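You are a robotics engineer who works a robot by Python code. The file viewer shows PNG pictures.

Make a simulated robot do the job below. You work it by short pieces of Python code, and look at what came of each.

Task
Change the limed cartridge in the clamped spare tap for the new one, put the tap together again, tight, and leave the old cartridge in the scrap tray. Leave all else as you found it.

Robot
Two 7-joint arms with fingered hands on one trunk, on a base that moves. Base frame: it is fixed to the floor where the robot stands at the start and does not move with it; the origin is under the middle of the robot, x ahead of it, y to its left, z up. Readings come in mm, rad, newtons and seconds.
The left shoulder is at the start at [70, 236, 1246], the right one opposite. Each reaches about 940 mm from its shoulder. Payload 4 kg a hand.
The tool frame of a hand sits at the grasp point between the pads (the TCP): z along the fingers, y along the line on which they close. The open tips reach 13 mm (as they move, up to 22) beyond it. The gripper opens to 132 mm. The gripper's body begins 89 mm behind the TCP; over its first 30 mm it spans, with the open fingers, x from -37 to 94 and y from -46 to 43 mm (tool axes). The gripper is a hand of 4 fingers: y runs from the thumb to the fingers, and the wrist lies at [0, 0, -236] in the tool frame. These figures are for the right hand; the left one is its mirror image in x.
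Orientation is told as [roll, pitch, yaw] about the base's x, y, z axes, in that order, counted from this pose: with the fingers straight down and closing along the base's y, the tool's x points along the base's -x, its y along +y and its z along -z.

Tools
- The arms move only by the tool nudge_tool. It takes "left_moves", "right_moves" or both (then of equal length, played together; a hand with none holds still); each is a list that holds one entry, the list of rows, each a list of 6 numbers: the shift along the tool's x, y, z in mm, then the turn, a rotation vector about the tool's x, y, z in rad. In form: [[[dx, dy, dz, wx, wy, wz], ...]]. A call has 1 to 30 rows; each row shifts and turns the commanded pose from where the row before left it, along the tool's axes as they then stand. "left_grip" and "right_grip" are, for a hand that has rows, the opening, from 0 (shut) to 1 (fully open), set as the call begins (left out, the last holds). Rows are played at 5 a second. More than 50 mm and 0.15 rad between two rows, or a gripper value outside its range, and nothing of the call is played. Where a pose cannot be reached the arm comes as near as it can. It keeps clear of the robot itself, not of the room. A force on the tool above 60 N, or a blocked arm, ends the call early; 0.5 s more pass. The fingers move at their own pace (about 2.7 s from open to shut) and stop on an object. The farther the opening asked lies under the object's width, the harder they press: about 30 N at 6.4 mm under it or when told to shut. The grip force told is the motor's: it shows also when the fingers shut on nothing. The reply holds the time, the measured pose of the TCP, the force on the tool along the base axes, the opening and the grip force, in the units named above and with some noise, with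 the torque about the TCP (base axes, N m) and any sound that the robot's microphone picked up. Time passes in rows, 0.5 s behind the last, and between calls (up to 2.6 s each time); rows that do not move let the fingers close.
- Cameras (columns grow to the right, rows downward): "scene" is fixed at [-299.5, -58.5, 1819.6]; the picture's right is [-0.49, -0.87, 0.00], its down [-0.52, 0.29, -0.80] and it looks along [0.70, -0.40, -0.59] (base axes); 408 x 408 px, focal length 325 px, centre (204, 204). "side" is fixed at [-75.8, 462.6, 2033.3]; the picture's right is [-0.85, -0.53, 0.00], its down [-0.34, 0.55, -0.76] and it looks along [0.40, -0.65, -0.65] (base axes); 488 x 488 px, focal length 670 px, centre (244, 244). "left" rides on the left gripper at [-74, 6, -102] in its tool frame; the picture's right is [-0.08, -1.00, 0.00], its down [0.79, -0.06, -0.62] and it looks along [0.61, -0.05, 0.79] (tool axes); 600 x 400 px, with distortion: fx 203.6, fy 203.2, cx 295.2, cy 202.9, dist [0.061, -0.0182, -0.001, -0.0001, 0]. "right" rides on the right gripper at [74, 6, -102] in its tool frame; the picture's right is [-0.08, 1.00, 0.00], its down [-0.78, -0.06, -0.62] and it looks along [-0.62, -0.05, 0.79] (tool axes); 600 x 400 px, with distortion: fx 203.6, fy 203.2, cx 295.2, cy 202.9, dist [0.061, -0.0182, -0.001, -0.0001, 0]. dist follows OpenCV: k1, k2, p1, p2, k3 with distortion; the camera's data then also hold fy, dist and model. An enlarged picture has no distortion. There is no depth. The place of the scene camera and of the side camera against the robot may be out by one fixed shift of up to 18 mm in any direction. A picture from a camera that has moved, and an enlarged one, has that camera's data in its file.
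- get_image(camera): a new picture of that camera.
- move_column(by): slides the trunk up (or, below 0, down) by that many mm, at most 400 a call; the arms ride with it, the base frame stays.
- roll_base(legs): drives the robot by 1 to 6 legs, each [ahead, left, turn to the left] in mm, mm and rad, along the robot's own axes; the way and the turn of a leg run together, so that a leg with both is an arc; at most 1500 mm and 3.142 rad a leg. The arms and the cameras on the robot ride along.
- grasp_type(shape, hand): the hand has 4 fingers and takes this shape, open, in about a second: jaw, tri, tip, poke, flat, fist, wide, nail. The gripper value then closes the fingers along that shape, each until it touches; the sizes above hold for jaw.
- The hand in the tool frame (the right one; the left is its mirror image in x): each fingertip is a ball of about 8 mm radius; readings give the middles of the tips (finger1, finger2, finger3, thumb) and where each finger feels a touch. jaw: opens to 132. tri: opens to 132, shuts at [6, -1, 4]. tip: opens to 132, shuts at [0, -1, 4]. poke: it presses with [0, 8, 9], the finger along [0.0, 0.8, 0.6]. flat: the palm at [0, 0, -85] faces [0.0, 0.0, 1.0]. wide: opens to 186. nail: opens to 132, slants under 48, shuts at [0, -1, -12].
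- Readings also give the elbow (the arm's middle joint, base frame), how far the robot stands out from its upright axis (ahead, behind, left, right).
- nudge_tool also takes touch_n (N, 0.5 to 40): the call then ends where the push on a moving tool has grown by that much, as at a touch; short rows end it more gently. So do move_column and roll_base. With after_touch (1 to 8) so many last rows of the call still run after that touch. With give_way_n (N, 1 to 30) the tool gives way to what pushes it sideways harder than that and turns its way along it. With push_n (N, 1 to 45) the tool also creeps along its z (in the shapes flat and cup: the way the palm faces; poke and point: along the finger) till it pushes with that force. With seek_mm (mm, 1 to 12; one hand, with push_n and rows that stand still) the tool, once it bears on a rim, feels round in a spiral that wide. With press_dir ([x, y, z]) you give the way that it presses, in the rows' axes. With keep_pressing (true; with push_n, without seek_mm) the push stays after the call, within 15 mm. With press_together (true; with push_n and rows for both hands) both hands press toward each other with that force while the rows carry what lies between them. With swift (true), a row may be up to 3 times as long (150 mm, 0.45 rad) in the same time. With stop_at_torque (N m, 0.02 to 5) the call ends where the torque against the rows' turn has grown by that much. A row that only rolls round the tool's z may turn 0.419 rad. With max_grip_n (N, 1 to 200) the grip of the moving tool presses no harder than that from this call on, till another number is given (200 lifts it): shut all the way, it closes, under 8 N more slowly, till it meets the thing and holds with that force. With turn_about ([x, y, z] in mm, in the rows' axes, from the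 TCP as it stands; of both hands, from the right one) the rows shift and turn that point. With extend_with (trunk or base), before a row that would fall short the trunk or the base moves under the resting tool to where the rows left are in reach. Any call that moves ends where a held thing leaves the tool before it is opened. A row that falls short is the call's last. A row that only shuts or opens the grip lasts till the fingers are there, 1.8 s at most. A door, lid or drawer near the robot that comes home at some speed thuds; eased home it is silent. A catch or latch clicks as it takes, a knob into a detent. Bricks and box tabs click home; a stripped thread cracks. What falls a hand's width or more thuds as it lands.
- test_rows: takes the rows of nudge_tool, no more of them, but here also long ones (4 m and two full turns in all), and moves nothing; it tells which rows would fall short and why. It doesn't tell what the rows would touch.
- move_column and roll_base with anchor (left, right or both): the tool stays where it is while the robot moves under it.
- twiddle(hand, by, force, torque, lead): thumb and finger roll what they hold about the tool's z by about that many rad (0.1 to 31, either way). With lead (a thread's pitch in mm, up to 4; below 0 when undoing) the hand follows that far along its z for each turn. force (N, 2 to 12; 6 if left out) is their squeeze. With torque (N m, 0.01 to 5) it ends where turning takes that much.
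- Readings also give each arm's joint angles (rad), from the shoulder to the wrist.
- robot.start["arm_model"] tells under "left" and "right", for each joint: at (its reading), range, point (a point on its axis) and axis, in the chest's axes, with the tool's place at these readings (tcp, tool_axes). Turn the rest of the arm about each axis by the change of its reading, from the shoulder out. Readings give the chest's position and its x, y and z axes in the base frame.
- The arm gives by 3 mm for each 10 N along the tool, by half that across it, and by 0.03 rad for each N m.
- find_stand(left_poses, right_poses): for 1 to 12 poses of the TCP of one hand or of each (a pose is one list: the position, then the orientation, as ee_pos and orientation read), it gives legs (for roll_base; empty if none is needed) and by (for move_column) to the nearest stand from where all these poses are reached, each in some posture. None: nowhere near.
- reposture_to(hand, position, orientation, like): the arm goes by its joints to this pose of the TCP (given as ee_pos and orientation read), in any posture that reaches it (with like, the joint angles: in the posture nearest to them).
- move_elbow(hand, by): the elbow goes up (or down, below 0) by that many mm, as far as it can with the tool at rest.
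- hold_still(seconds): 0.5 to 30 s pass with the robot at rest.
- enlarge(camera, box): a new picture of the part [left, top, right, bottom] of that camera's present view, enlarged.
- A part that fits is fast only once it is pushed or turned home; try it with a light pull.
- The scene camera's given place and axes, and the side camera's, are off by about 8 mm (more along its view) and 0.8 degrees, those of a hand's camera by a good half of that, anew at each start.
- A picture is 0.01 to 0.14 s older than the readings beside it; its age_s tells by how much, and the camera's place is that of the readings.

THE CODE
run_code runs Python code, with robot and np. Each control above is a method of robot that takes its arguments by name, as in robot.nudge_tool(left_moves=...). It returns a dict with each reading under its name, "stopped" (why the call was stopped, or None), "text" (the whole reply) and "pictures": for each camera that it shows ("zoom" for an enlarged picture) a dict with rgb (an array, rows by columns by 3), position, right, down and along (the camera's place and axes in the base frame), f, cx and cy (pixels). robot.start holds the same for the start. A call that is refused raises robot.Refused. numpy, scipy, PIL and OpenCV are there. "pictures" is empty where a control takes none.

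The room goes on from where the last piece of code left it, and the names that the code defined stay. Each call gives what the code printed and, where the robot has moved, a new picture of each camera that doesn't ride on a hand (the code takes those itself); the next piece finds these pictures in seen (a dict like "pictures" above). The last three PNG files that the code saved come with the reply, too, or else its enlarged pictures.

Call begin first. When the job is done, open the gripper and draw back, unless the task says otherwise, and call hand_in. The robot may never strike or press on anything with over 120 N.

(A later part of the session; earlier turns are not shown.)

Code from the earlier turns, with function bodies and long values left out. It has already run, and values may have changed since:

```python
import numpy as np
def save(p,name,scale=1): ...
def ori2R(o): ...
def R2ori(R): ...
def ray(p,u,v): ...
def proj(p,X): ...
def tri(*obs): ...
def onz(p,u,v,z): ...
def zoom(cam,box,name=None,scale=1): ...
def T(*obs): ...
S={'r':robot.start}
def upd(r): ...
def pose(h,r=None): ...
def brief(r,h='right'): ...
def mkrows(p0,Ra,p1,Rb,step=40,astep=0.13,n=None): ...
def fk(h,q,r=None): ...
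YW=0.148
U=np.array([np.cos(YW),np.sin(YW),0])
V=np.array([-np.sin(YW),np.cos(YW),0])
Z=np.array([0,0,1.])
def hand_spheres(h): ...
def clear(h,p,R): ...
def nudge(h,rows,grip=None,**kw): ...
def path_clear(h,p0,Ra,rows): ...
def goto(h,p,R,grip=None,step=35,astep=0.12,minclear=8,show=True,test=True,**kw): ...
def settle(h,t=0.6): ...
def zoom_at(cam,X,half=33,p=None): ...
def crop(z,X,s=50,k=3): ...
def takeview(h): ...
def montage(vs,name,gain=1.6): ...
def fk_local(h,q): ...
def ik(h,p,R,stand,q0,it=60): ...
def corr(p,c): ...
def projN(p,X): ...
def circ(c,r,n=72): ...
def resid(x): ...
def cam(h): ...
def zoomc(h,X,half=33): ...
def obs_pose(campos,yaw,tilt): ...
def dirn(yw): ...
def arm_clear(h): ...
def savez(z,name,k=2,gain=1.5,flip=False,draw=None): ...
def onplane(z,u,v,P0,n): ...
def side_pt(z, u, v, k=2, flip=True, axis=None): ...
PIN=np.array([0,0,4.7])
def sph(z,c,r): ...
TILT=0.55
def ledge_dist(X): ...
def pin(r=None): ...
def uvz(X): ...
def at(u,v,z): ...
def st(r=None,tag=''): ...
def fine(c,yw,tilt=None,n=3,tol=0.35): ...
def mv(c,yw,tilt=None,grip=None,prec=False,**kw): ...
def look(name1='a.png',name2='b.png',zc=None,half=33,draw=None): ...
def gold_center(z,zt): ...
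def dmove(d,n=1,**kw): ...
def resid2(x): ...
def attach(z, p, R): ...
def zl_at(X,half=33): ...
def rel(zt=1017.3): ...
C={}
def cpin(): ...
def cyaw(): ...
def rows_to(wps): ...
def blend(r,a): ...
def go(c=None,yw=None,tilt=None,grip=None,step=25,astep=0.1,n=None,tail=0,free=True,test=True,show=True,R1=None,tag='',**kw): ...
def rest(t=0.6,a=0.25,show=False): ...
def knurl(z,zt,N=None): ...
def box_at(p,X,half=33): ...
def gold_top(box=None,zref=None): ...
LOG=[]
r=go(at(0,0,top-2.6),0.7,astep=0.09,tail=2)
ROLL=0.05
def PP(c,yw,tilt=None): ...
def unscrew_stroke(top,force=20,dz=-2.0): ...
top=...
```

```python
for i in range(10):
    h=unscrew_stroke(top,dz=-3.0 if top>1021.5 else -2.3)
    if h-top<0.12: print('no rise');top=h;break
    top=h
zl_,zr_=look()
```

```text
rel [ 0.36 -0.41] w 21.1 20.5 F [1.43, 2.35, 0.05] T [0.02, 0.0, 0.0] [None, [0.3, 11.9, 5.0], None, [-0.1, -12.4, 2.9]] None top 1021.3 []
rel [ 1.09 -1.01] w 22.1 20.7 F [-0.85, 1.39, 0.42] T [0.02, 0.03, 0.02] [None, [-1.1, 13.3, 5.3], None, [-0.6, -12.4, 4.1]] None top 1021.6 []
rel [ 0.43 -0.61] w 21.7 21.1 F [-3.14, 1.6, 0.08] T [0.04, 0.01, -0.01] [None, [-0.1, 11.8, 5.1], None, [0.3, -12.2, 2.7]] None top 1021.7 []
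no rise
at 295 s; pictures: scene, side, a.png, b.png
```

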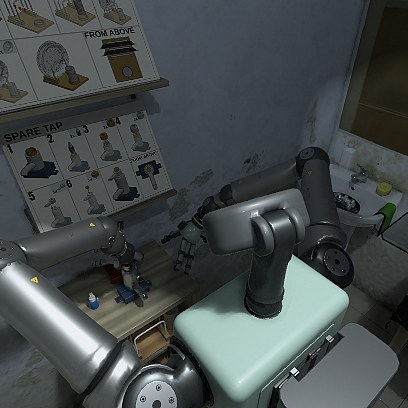

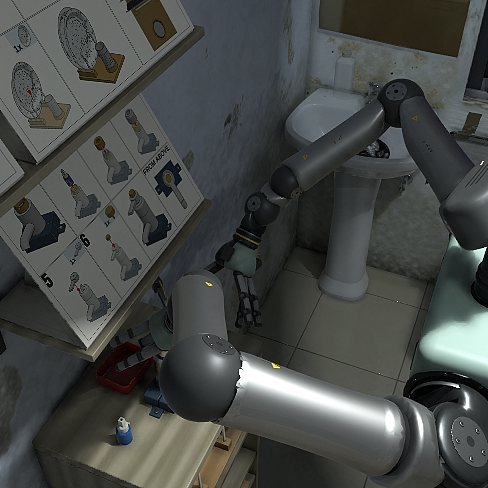

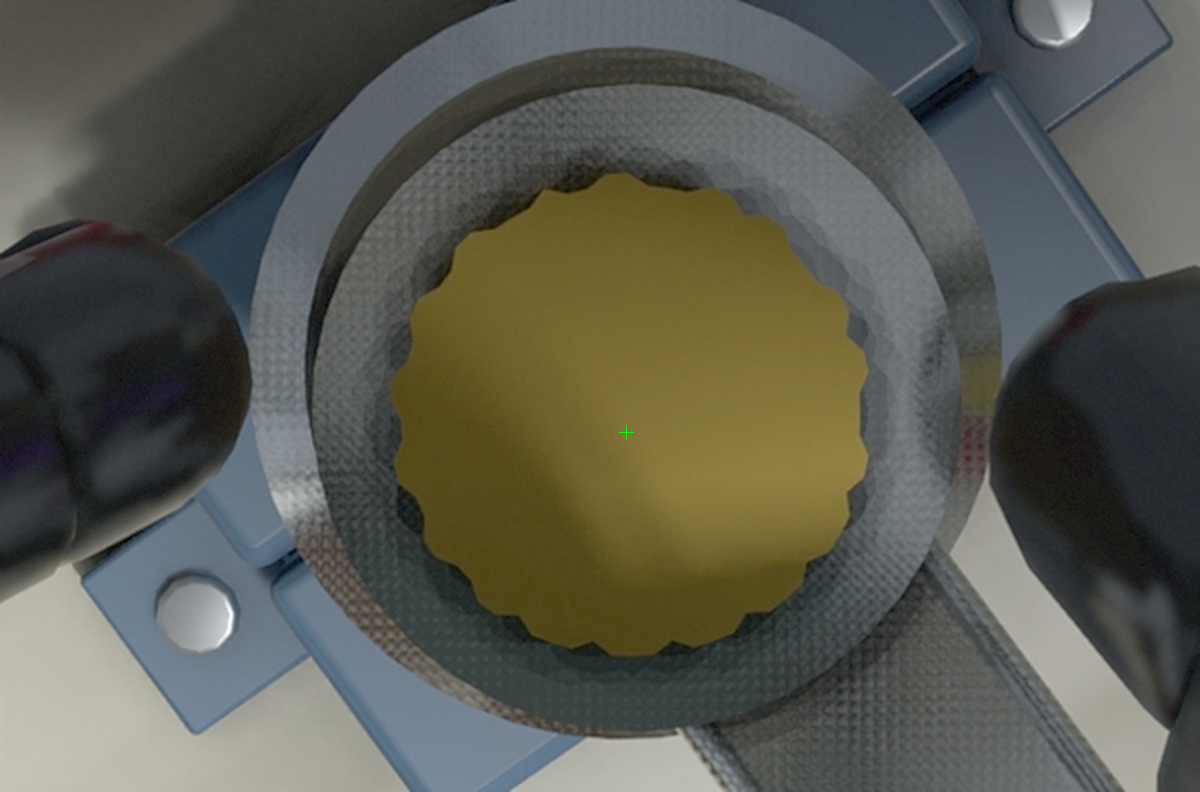

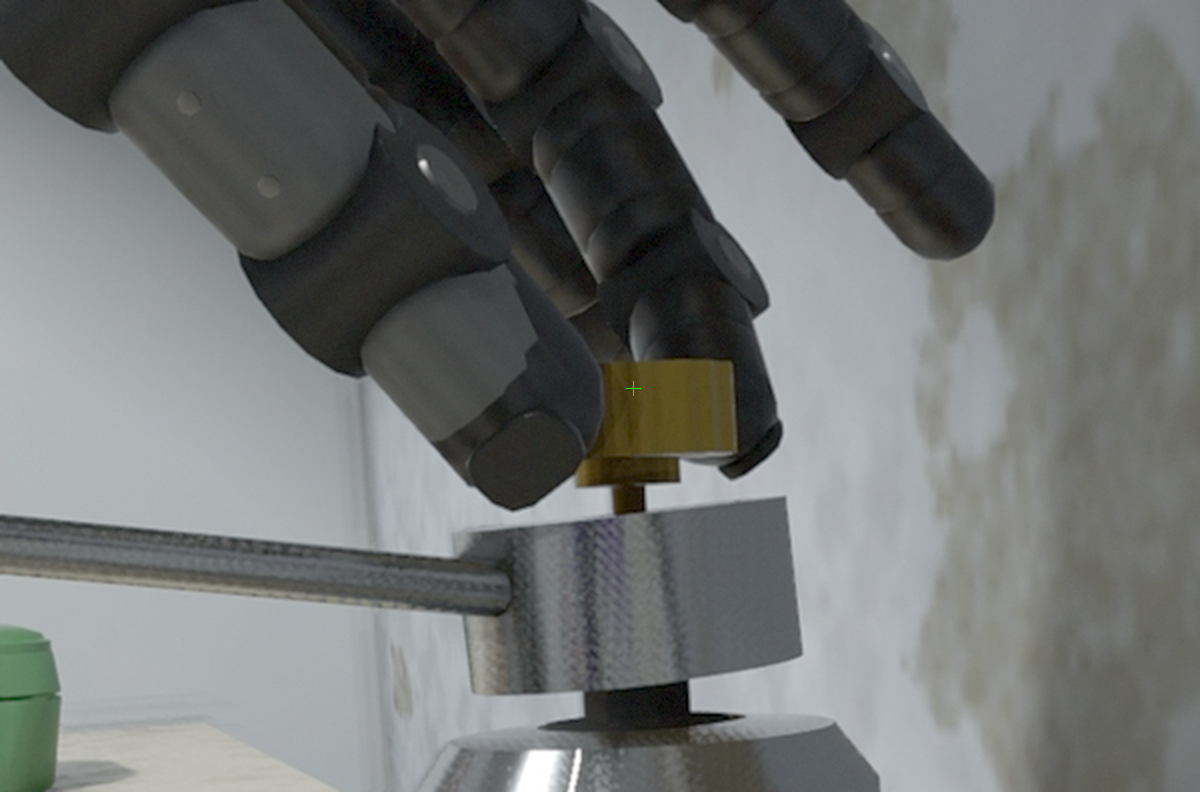

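```python
def stroke_pull(top,force=20,dz=-3.3):
    zc=top+dz
    go(at(0,0,zc),-0.7,show=False)
    r=rest(0.5,0.2);e=rel(top)
    if np.abs(e).max()>0.9: 
        C['p']=C['p']-0.6*(e[0]*U+e[1]*V);go(at(0,0,zc),-0.7,show=False)
    r1=go(grip=0.0,tail=4,max_grip_n=force,show=False)
    r2=go(at(0,0,zc+0.3),0.7,astep=0.09,stop_at_torque=0.3,tail=2,show=False)
    h1=gold_top()
    r3=go(at(0,0,zc+2.8),n=3,tail=3,show=False);h2=gold_top();f=r3['left_mean force']
    print('rel',e,'w',r2['left_width'],'T',r2['left_ft_torque'],'top',h1,'pulled',h2,'F',f)
    if h2-h1>1.0: return h1,True
    go(at(0,0,zc+0.3),n=2,show=False)
    go(grip=0.3,tail=3,show=False);go(at(0,0,zc+0.4),-0.7,astep=0.14,show=False);rest(0.5,0.2)
    return gold_top(),False
for i in range(8):
    top,free=stroke_pull(top)
    if free: break
print(top,free)
zl_,zr_=look()
```

```text
rel [-0.68 -0.2 ] w 20.9 T [0.01, 0.01, -0.04] top 1021.7 pulled 1021.5 F [-0.33, 3.25, -3.33]
rel [-0.78  0.21] w 21.5 T [-0.01, -0.02, -0.06] top 1021.8 pulled 1021.8 F [1.17, 2.77, -4.03]
rel [-0.84  0.99] w 21.4 T [0.01, -0.01, 0.0] top 1022.0 pulled 1024.2 F [-0.01, 0.25, -0.41]
1022.0 True
at 334 s; pictures: scene, side, a.png, b.png
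```

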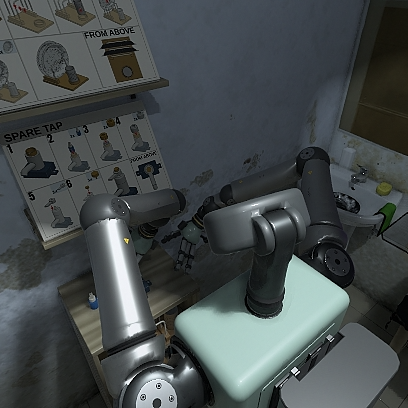

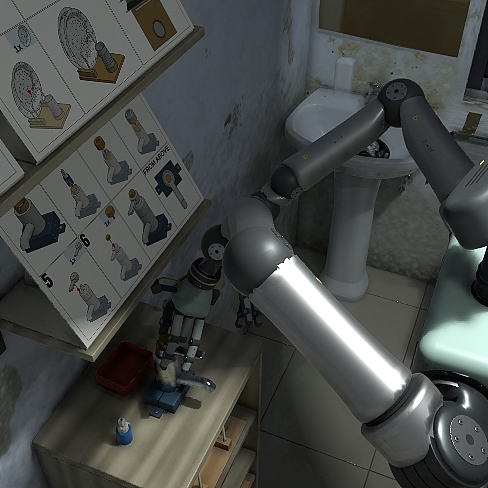

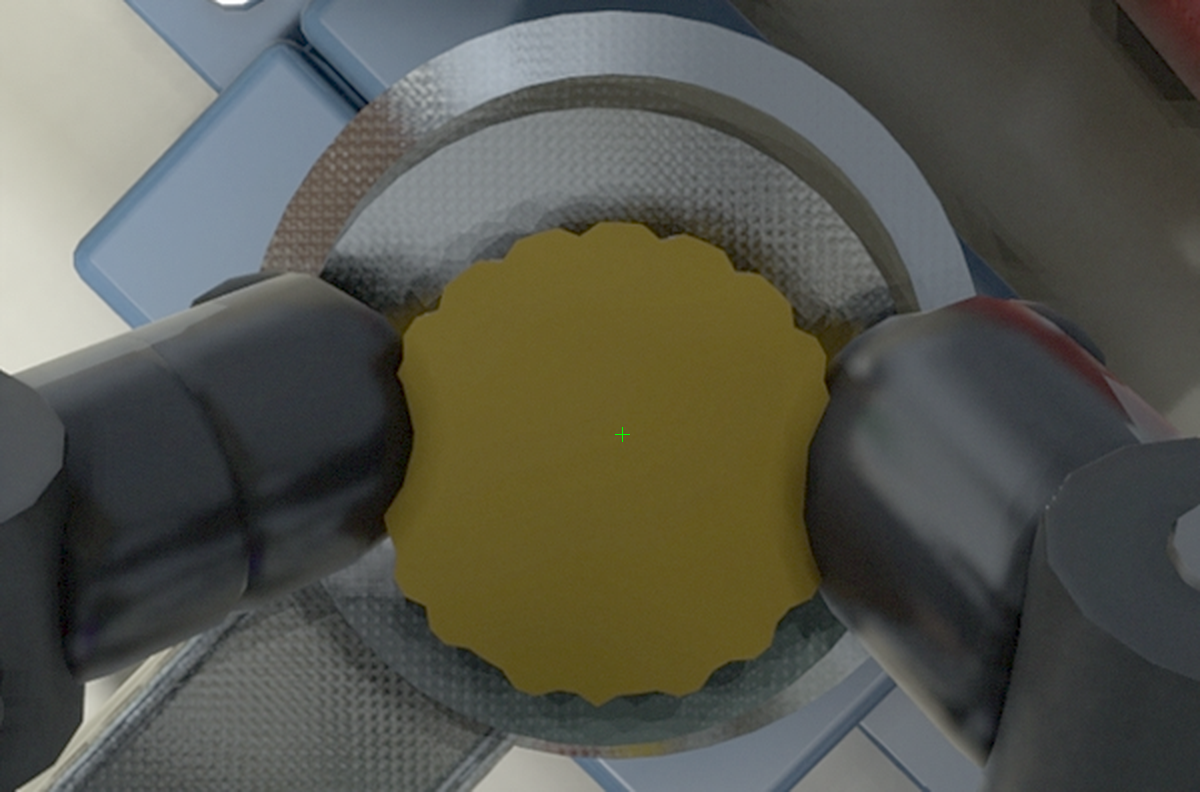

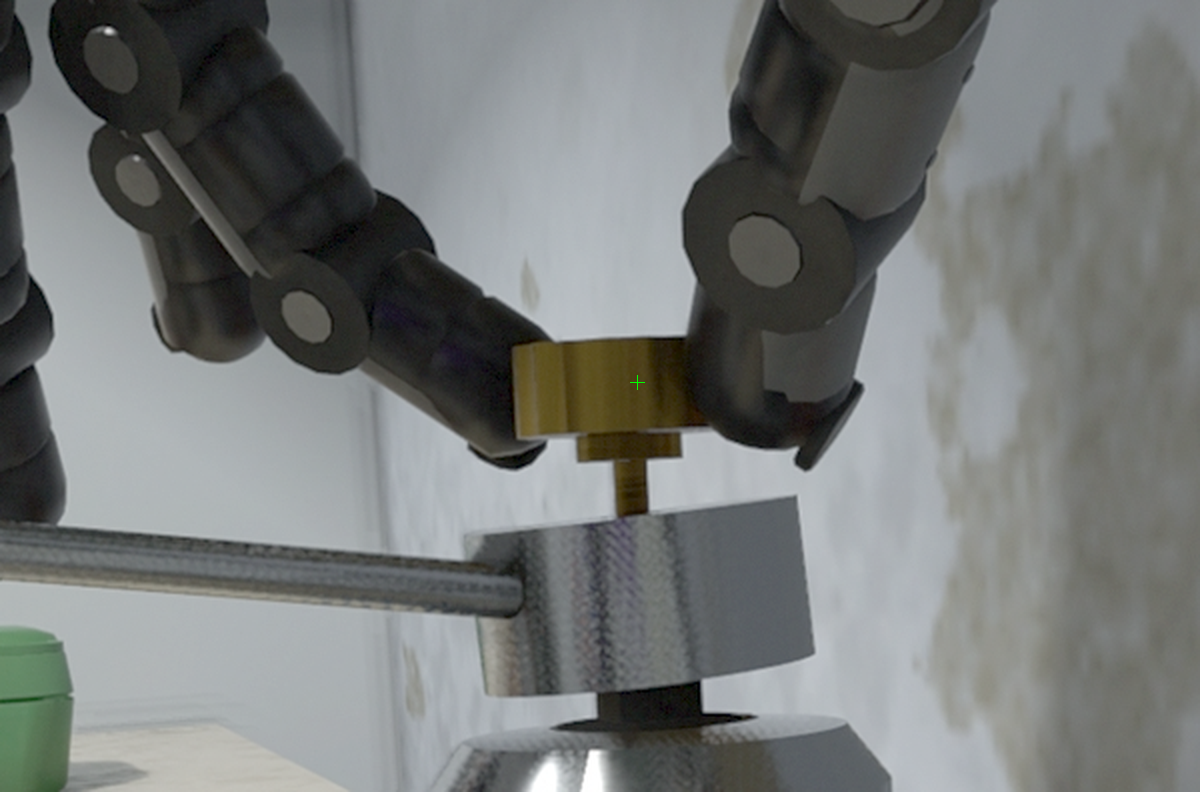

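```python
print(uvz(cpin()))
go(at(0,0,1026),0.7,n=3,tail=2,touch_n=4)
zr_=zoomc('right',at(0,0,1010));savez(zr_,'a.png',flip=True,gain=1.8)
go(at(0,0,1030),0.7,n=3,tail=2,touch_n=4)
zr_=zoomc('right',at(0,0,1010));savez(zr_,'b.png',flip=True,gain=1.8)
```

```text
[   0.     0.  1021.8]
 pin [  -0.29    0.11 1023.39] ori [ 0.052 -0.546  0.696] F [-0.7 -0.5  0.3] T [-0.03  0.01 -0.02] w 21.5 g 20.4 |  {'left_mean force': [-0.35, -0.34, -0.47], 'left_touch': [None, [0.2, 11.9, 4.1], None, [-0.4, -12.6, 3.5]], 'right_mean force': [0.13, 0.25, -0.38]}
 pin [   0.42    0.1  1029.39] ori [ 0.052 -0.546  0.696] F [-0.1  0.3  0.2] T [-0.02  0.    0.05] w 21.5 g 19.8 |  {'left_mean force': [0.39, 0.01, -0.47], 'left_touch': [None, [0.2, 11.9, 4.1], None, [-0.6, -11.7, 3.1]], 'right_mean force': [0.09, -0.27, 0.05]}
at 336 s; pictures: scene, side, a.png, b.png
```

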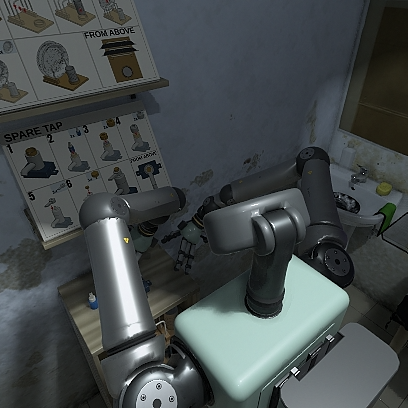

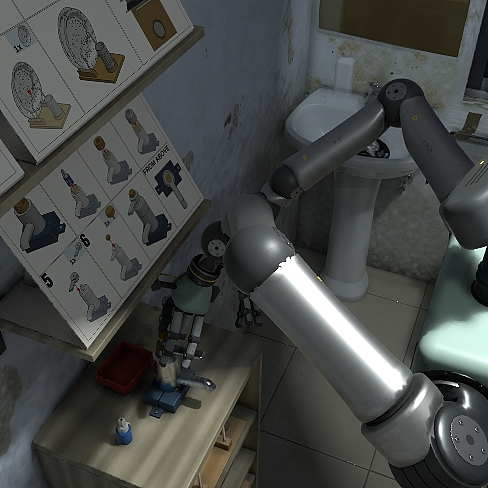

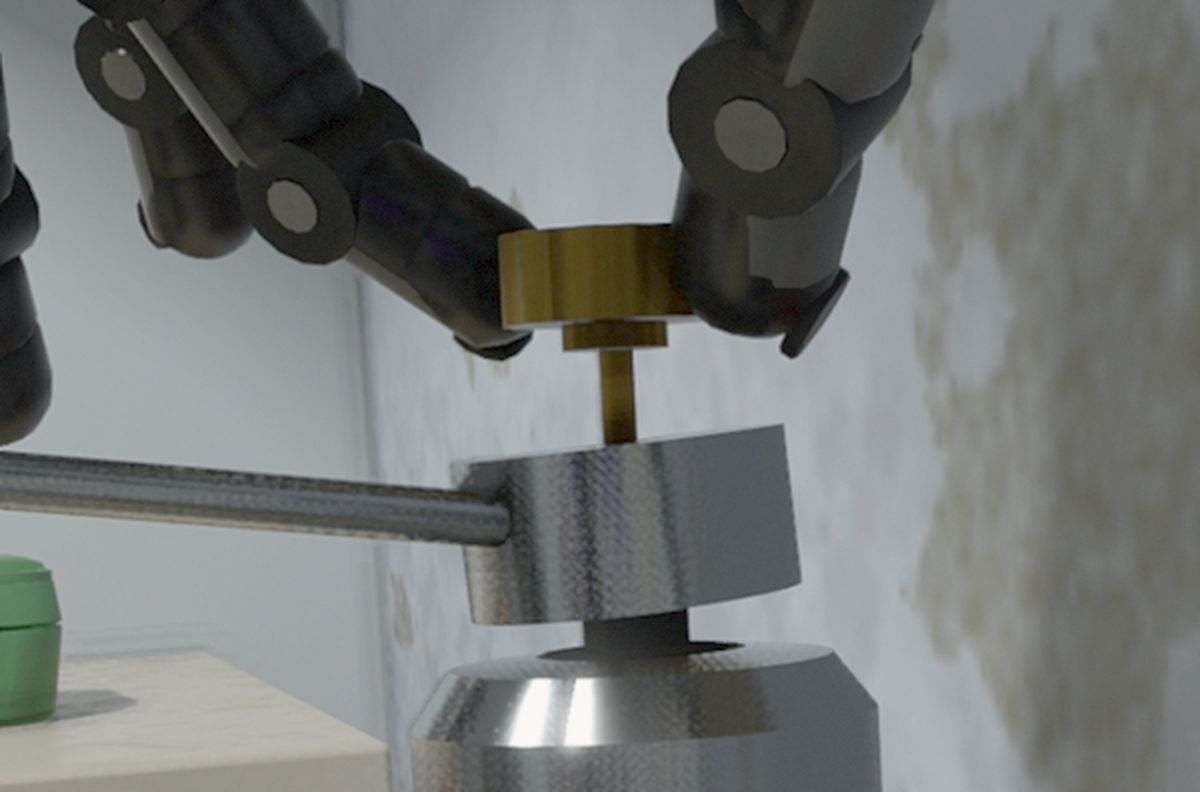

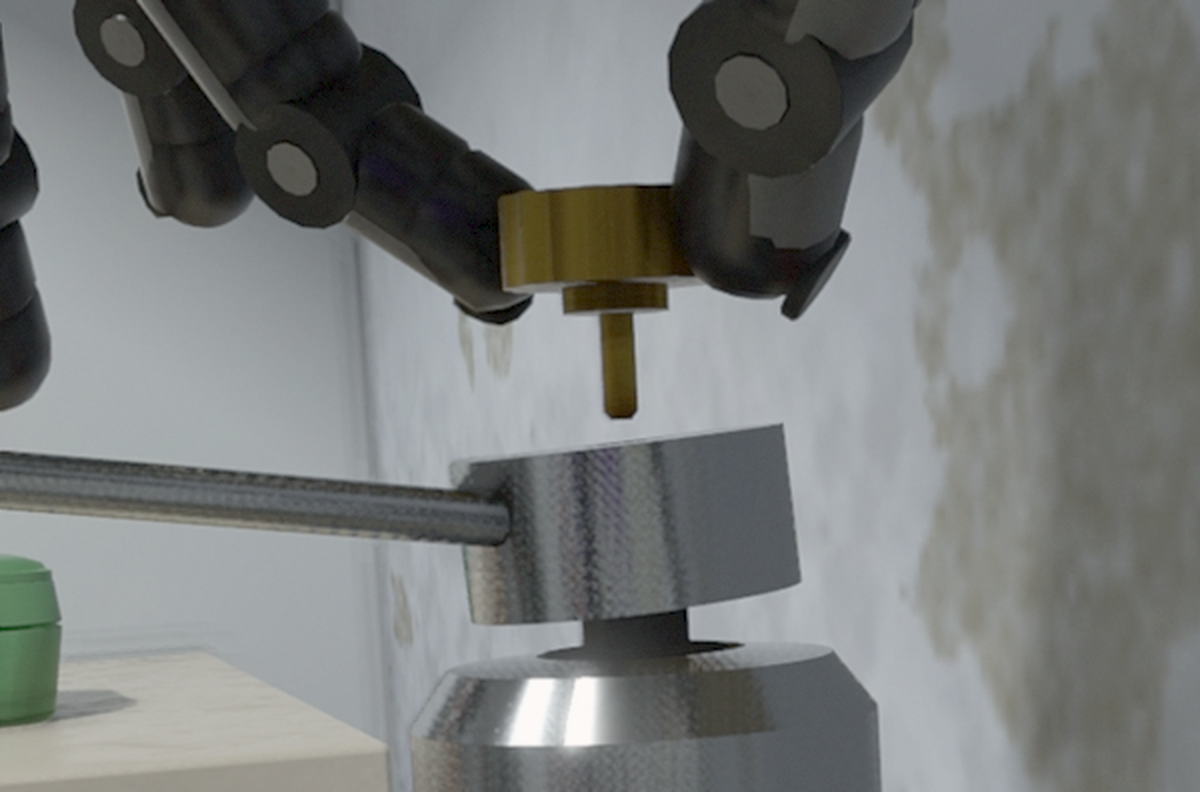

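```python
go(at(0,0,1036),0.3)
go(at(-22,0,1036),0.0);rest()
z=zl_at(at(0,0,1004));savez(z,'a.png',gain=1.8,draw=[([at(0,0,1004.8)],(0,255,0))])
zr_=zoomc('right',at(-10,0,1015));savez(zr_,'b.png',flip=True,gain=1.8)
```

```text
pin [  -0.57   -0.17 1033.39] ori [ 0.049 -0.546  0.304] F [ 0.2 -0.2 -0.4] T [-0.03  0.01 -0.01] w 21.5 g 19.5 |  {'left_touch': [None, [0.5, 12.4, 4.4], None, [0.6, -11.9, 2.7]]}
 pin [ -24.02   -2.13 1034.5 ] ori [ 0.047 -0.55  -0.003] F [-0.2 -0.3 -0.3] T [0.02 0.03 0.03] w 21.5 g 20.1 |  {'left_touch': [None, [0.2, 13.3, 4.6], None, [-0.7, -11.4, 3.4]]}
at 339 s; pictures: scene, side, a.png, b.png
```

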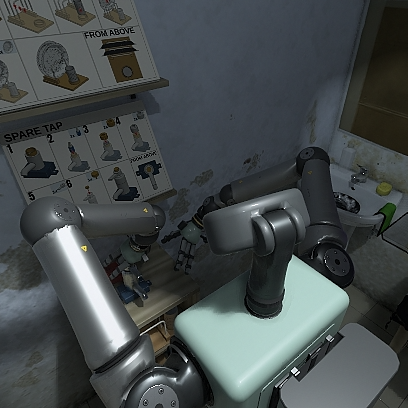

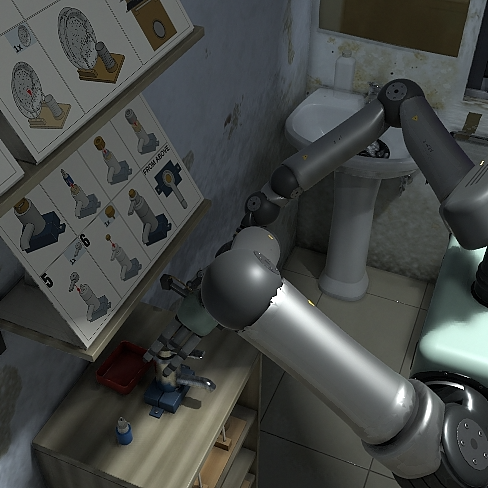

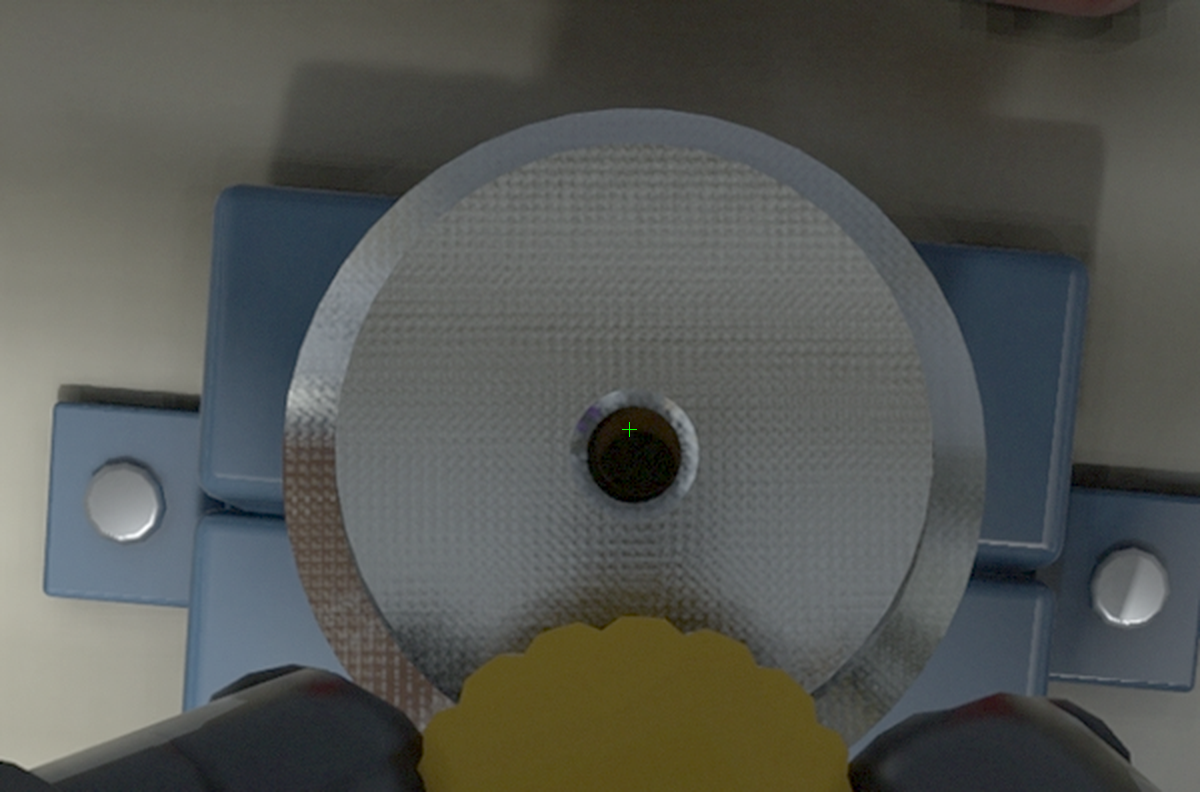

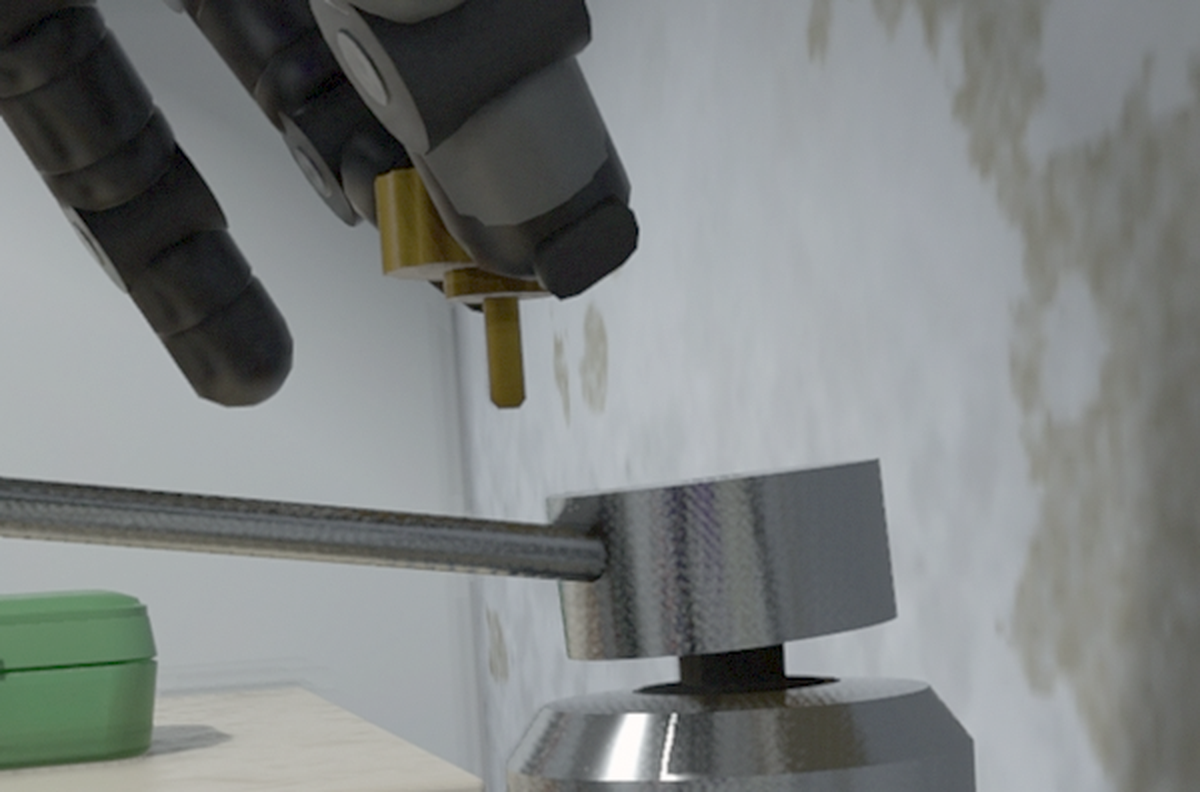

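```python
go(at(0,0,1033),0.0);rest(show=True)
go(at(0,0,1029),0.0,n=2);rest(show=True)
zr_=zoomc('right',at(0,0,1010));savez(zr_,'a.png',flip=True,gain=1.8)
r=go(at(0,0,1019.5),0.0,n=8,touch_n=2.5,tail=2)
zl_,zr_=look('b.png','c.png')
```

```text
pin [  -0.77   -0.83 1031.7 ] ori [ 0.048 -0.55   0.001] F [ 0.3  0.7 -0.5] T [ 0.02 -0.   -0.01] w 21.5 g 20.2 |  {'left_touch': [None, [0.3, 13.0, 3.3], None, [0.3, -12.2, 3.3]]}
rest pin [  -0.56   -0.76 1031.6 ] ori [ 0.048 -0.55   0.001] F [-0.3  1.2  0.3] T [ 0.04 -0.01  0.  ] w 21.5 g 19.9 |  {'left_mean force': [0.05, -0.02, -0.34], 'left_touch': [None, [0.2, 12.9, 4.2], None, [-0.4, -12.4, 2.5]], 'right_mean force': [0.0, 0.13, -0.18]}
 pin [   0.57   -0.63 1027.  ] ori [ 0.048 -0.55   0.001] F [-0.2  0.  -0.2] T [ 0.01  0.01 -0.02] w 21.5 g 19.7 |  {'left_touch': [None, [-0.3, 12.8, 3.8], None, [-0.3, -11.5, 3.8]]}
rest pin [   0.47   -0.61 1027.2 ] ori [ 0.048 -0.55   0.001] F [-0.4 -0.8 -1.7] T [0.01 0.04 0.  ] w 21.5 g 20.0 |  {'left_mean force': [0.13, 0.18, -0.43], 'left_touch': [None, [0.5, 13.2, 3.9], None, [-0.5, -12.3, 3.4]], 'right_mean force': [0.15, -0.09, -0.27]}
 pin [   1.18   -1.32 1017.2 ] ori [ 0.048 -0.55   0.001] F [ 1.8 -1.  -0.7] T [-0.02 -0.01 -0.01] w 21.6 g 20.0 | stopped in row 9 (left hand): the force on the tool changed by as much as was asked; the commanded pose now lies on the row's line, as far along as the tool got {'left_touch': [None, [-0.5, 12.0, 4.3], None, [-0.6, -11.7, 3.7]], 'stopped in row 9 (left hand)': "the force on the tool changed by as much as was asked; the commanded pose now lies on the row's line, as far along as the tool got"}
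at 344 s; pictures: scene, side, a.png, b.png, c.png
```

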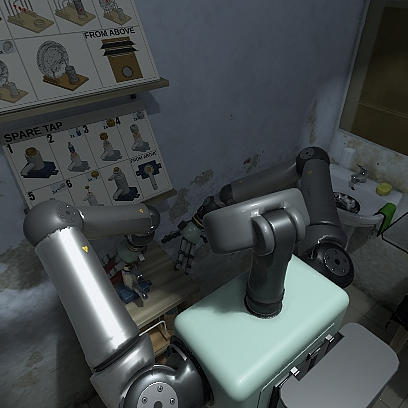

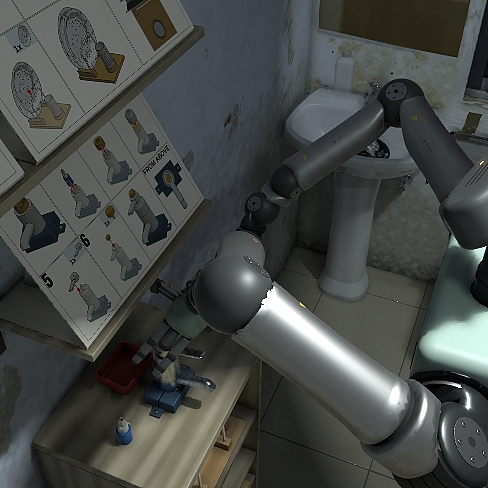

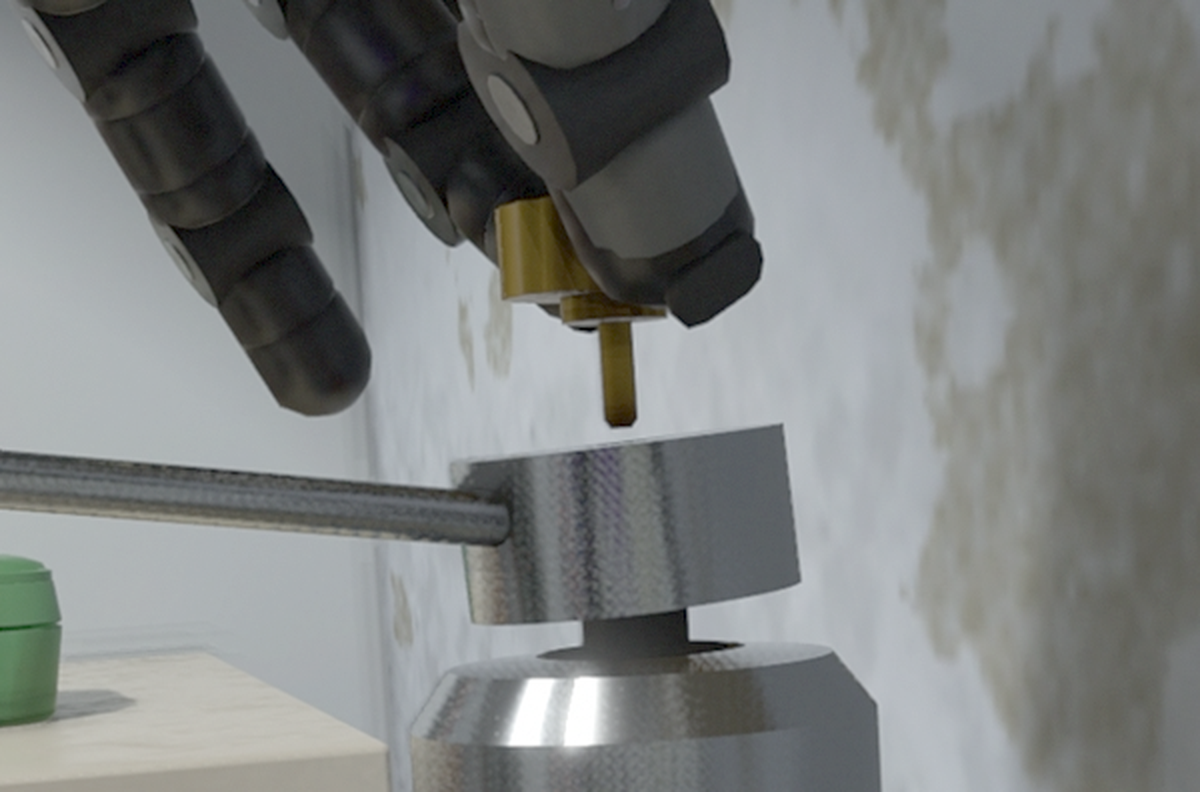

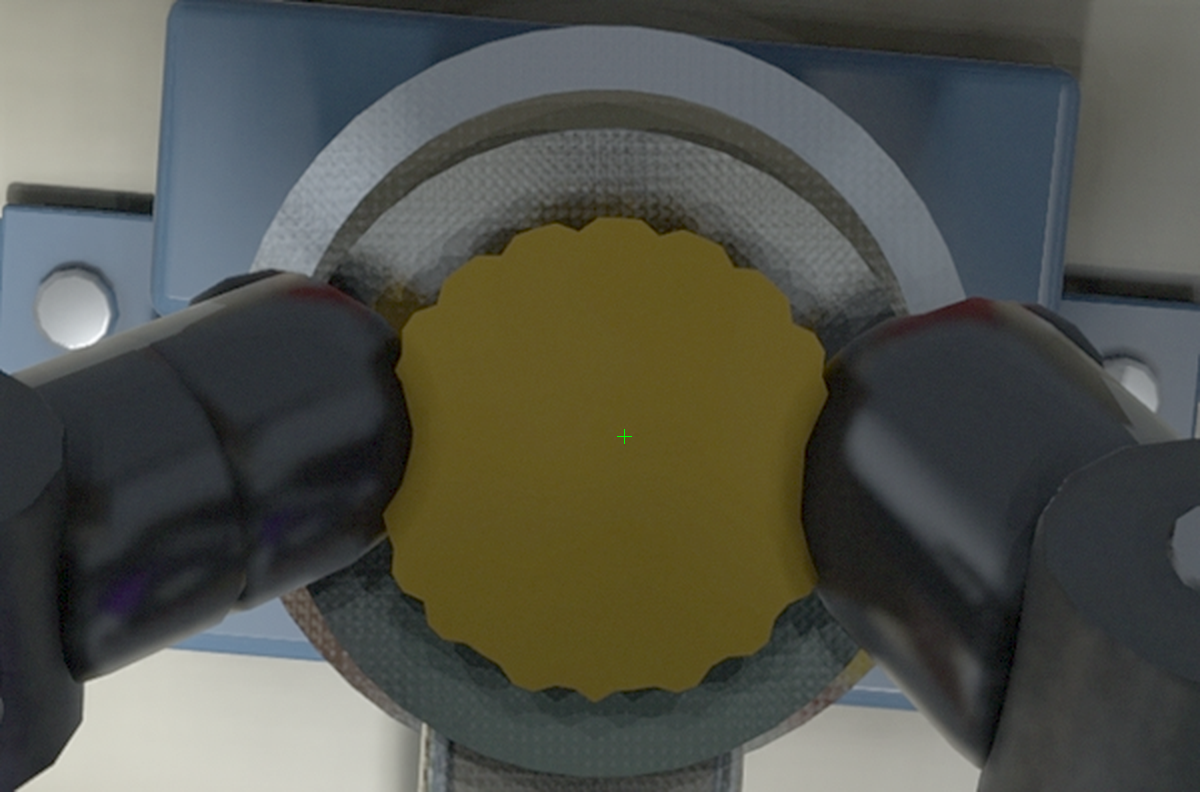

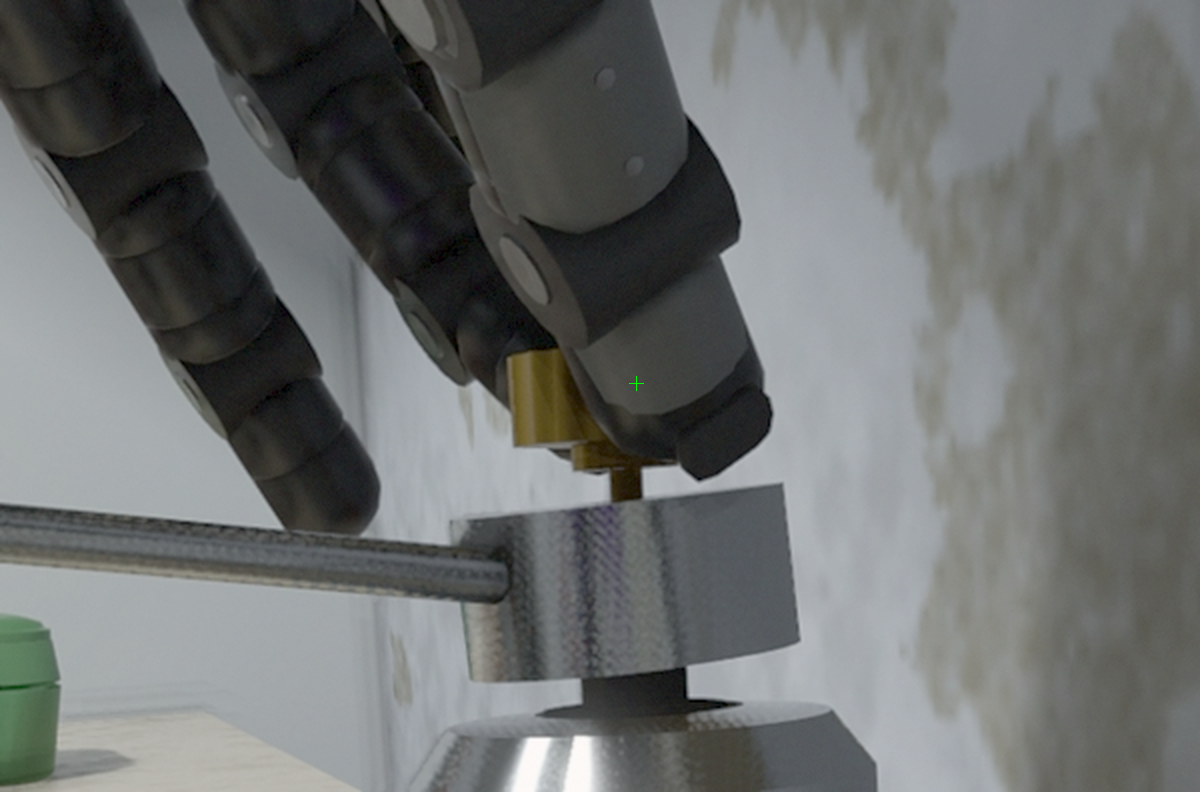

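```python
def st(r=None,tag=''):
    r=r or S['r'];f=np.array(r.get('left_mean force',r['left_force']));t=np.array(r['left_ft_torque']);o=r['left_orientation']
    ex={k:v for k,v in r.items() if k not in robot.start and 'allow a turn' not in k and 'mean force' not in k and not k.startswith('stopped')}
    print(tag,'pin',uvz(pin(r)),'ori',np.round([o[0],o[1],o[2]-YW],3),'F',np.round([f@U,f@V,f[2]],1),'T',np.round([t@U,t@V,t[2]],2),'w',r['left_width'],'g',r['left_grasp_force'],'|',(r['stopped'] or '')[:90],ex or '')
go(grip=0.42,tail=5);rest(show=True);print(gold_top())
ROLL=0.06;TILT=0.5
go(at(-1,0,1000),0.0,step=5);rest(show=True,a=0.5);go(at(-1,0,1000),0.0);rest(show=True)
zl_,zr_=look('a.png','b.png',draw=[(circ(at(0,0,1004.5),19),(255,0,0))])
```

```text
pin [   0.98   -1.29 1017.5 ] ori [ 0.048 -0.55   0.001] F [ 0.5 -0.2  0. ] T [-0.02  0.04 -0.02] w 55.3 g 0.0 |  
rest pin [   0.98   -1.29 1017.6 ] ori [ 0.048 -0.55   0.001] F [-0.  -0.1  0. ] T [-0.01 -0.02  0.02] w 55.3 g 0.1 |  
1022.1
 pin [ -3.69   2.04 999.78] ori [ 0.058 -0.5   -0.003] F [1.  0.1 0.3] T [ 0.02 -0.02 -0.05] w 55.3 g 0.1 |  
rest pin [ -4.05   2.29 999.78] ori [ 0.056 -0.5   -0.003] F [-0.2  0.2  0.2] T [ 0.01  0.03 -0.01] w 55.3 g 0.0 |  
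 pin [   0.13    0.57 1001.08] ori [ 0.055 -0.499  0.006] F [-0.7  0.1 -0.4] T [-0.    0.04  0.01] w 55.3 g 0.1 |  
rest pin [  -0.17    0.62 1000.88] ori [ 0.059 -0.499  0.004] F [-0.  -0.1  0.1] T [0.   0.01 0.03] w 55.3 g 0.0 |
at 350 s; pictures: scene, side, a.png, b.png
```

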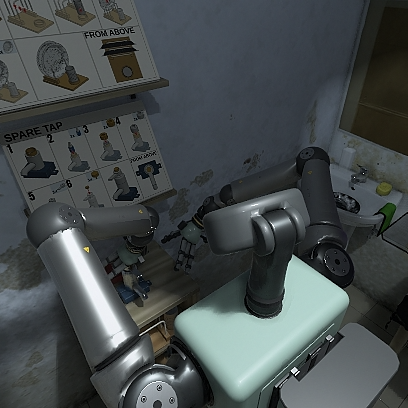

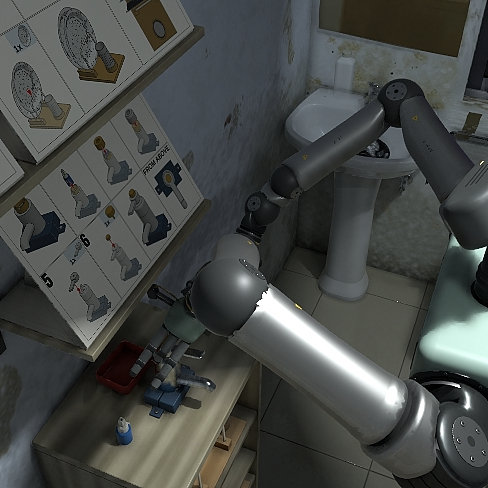

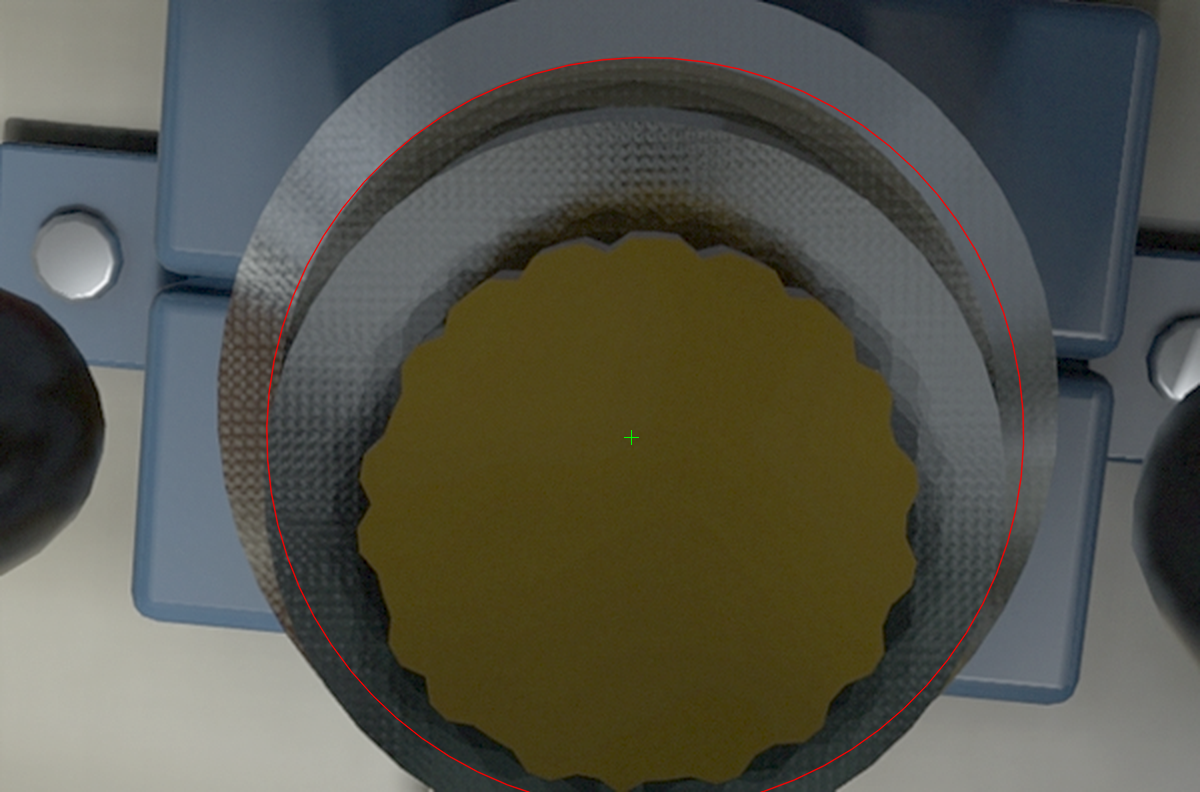

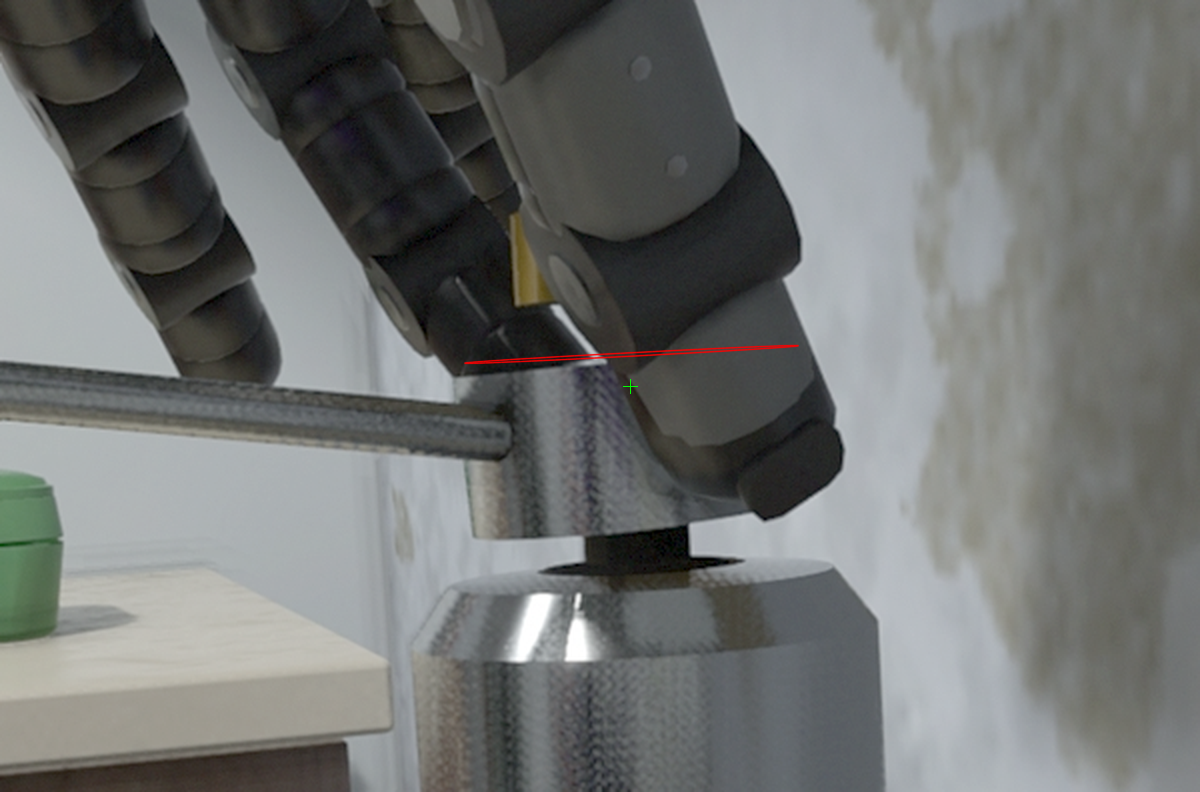

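```python
def d(u=0,v=0,z=0): return cpin()+u*U+v*V+z*Z
go(d(-2,0,-0.7),tail=2)
r=go(grip=0.0,tail=5,max_grip_n=28)
r=go(d(0,0,6),n=4,tail=2,touch_n=8)
zl_,zr_=look('a.png','b.png')
```

```text
pin [ -2.48  -0.65 999.38] ori [ 0.059 -0.499  0.004] F [ 0.1 -0.1  0.3] T [ 0.01 -0.05  0.  ] w 55.3 g 0.0 |  
 pin [ -2.8   -0.7  999.08] ori [ 0.059 -0.497  0.007] F [-1. -0.  0.] T [-0.02  0.05 -0.01] w 32.4 g 25.5 |  {'left_touch': [None, [-1.6, 19.2, 4.5], None, [-1.6, -18.1, 4.5]]}
 pin [  -3.3     0.69 1004.38] ori [ 0.059 -0.497  0.007] F [-0.9  0.3 -2.2] T [ 0.02 -0.    0.03] w 31.8 g 27.8 |  {'left_touch': [None, [-2.1, 18.7, 5.0], None, [-2.3, -18.4, 4.6]]}
at 355 s; pictures: scene, side, a.png, b.png
```

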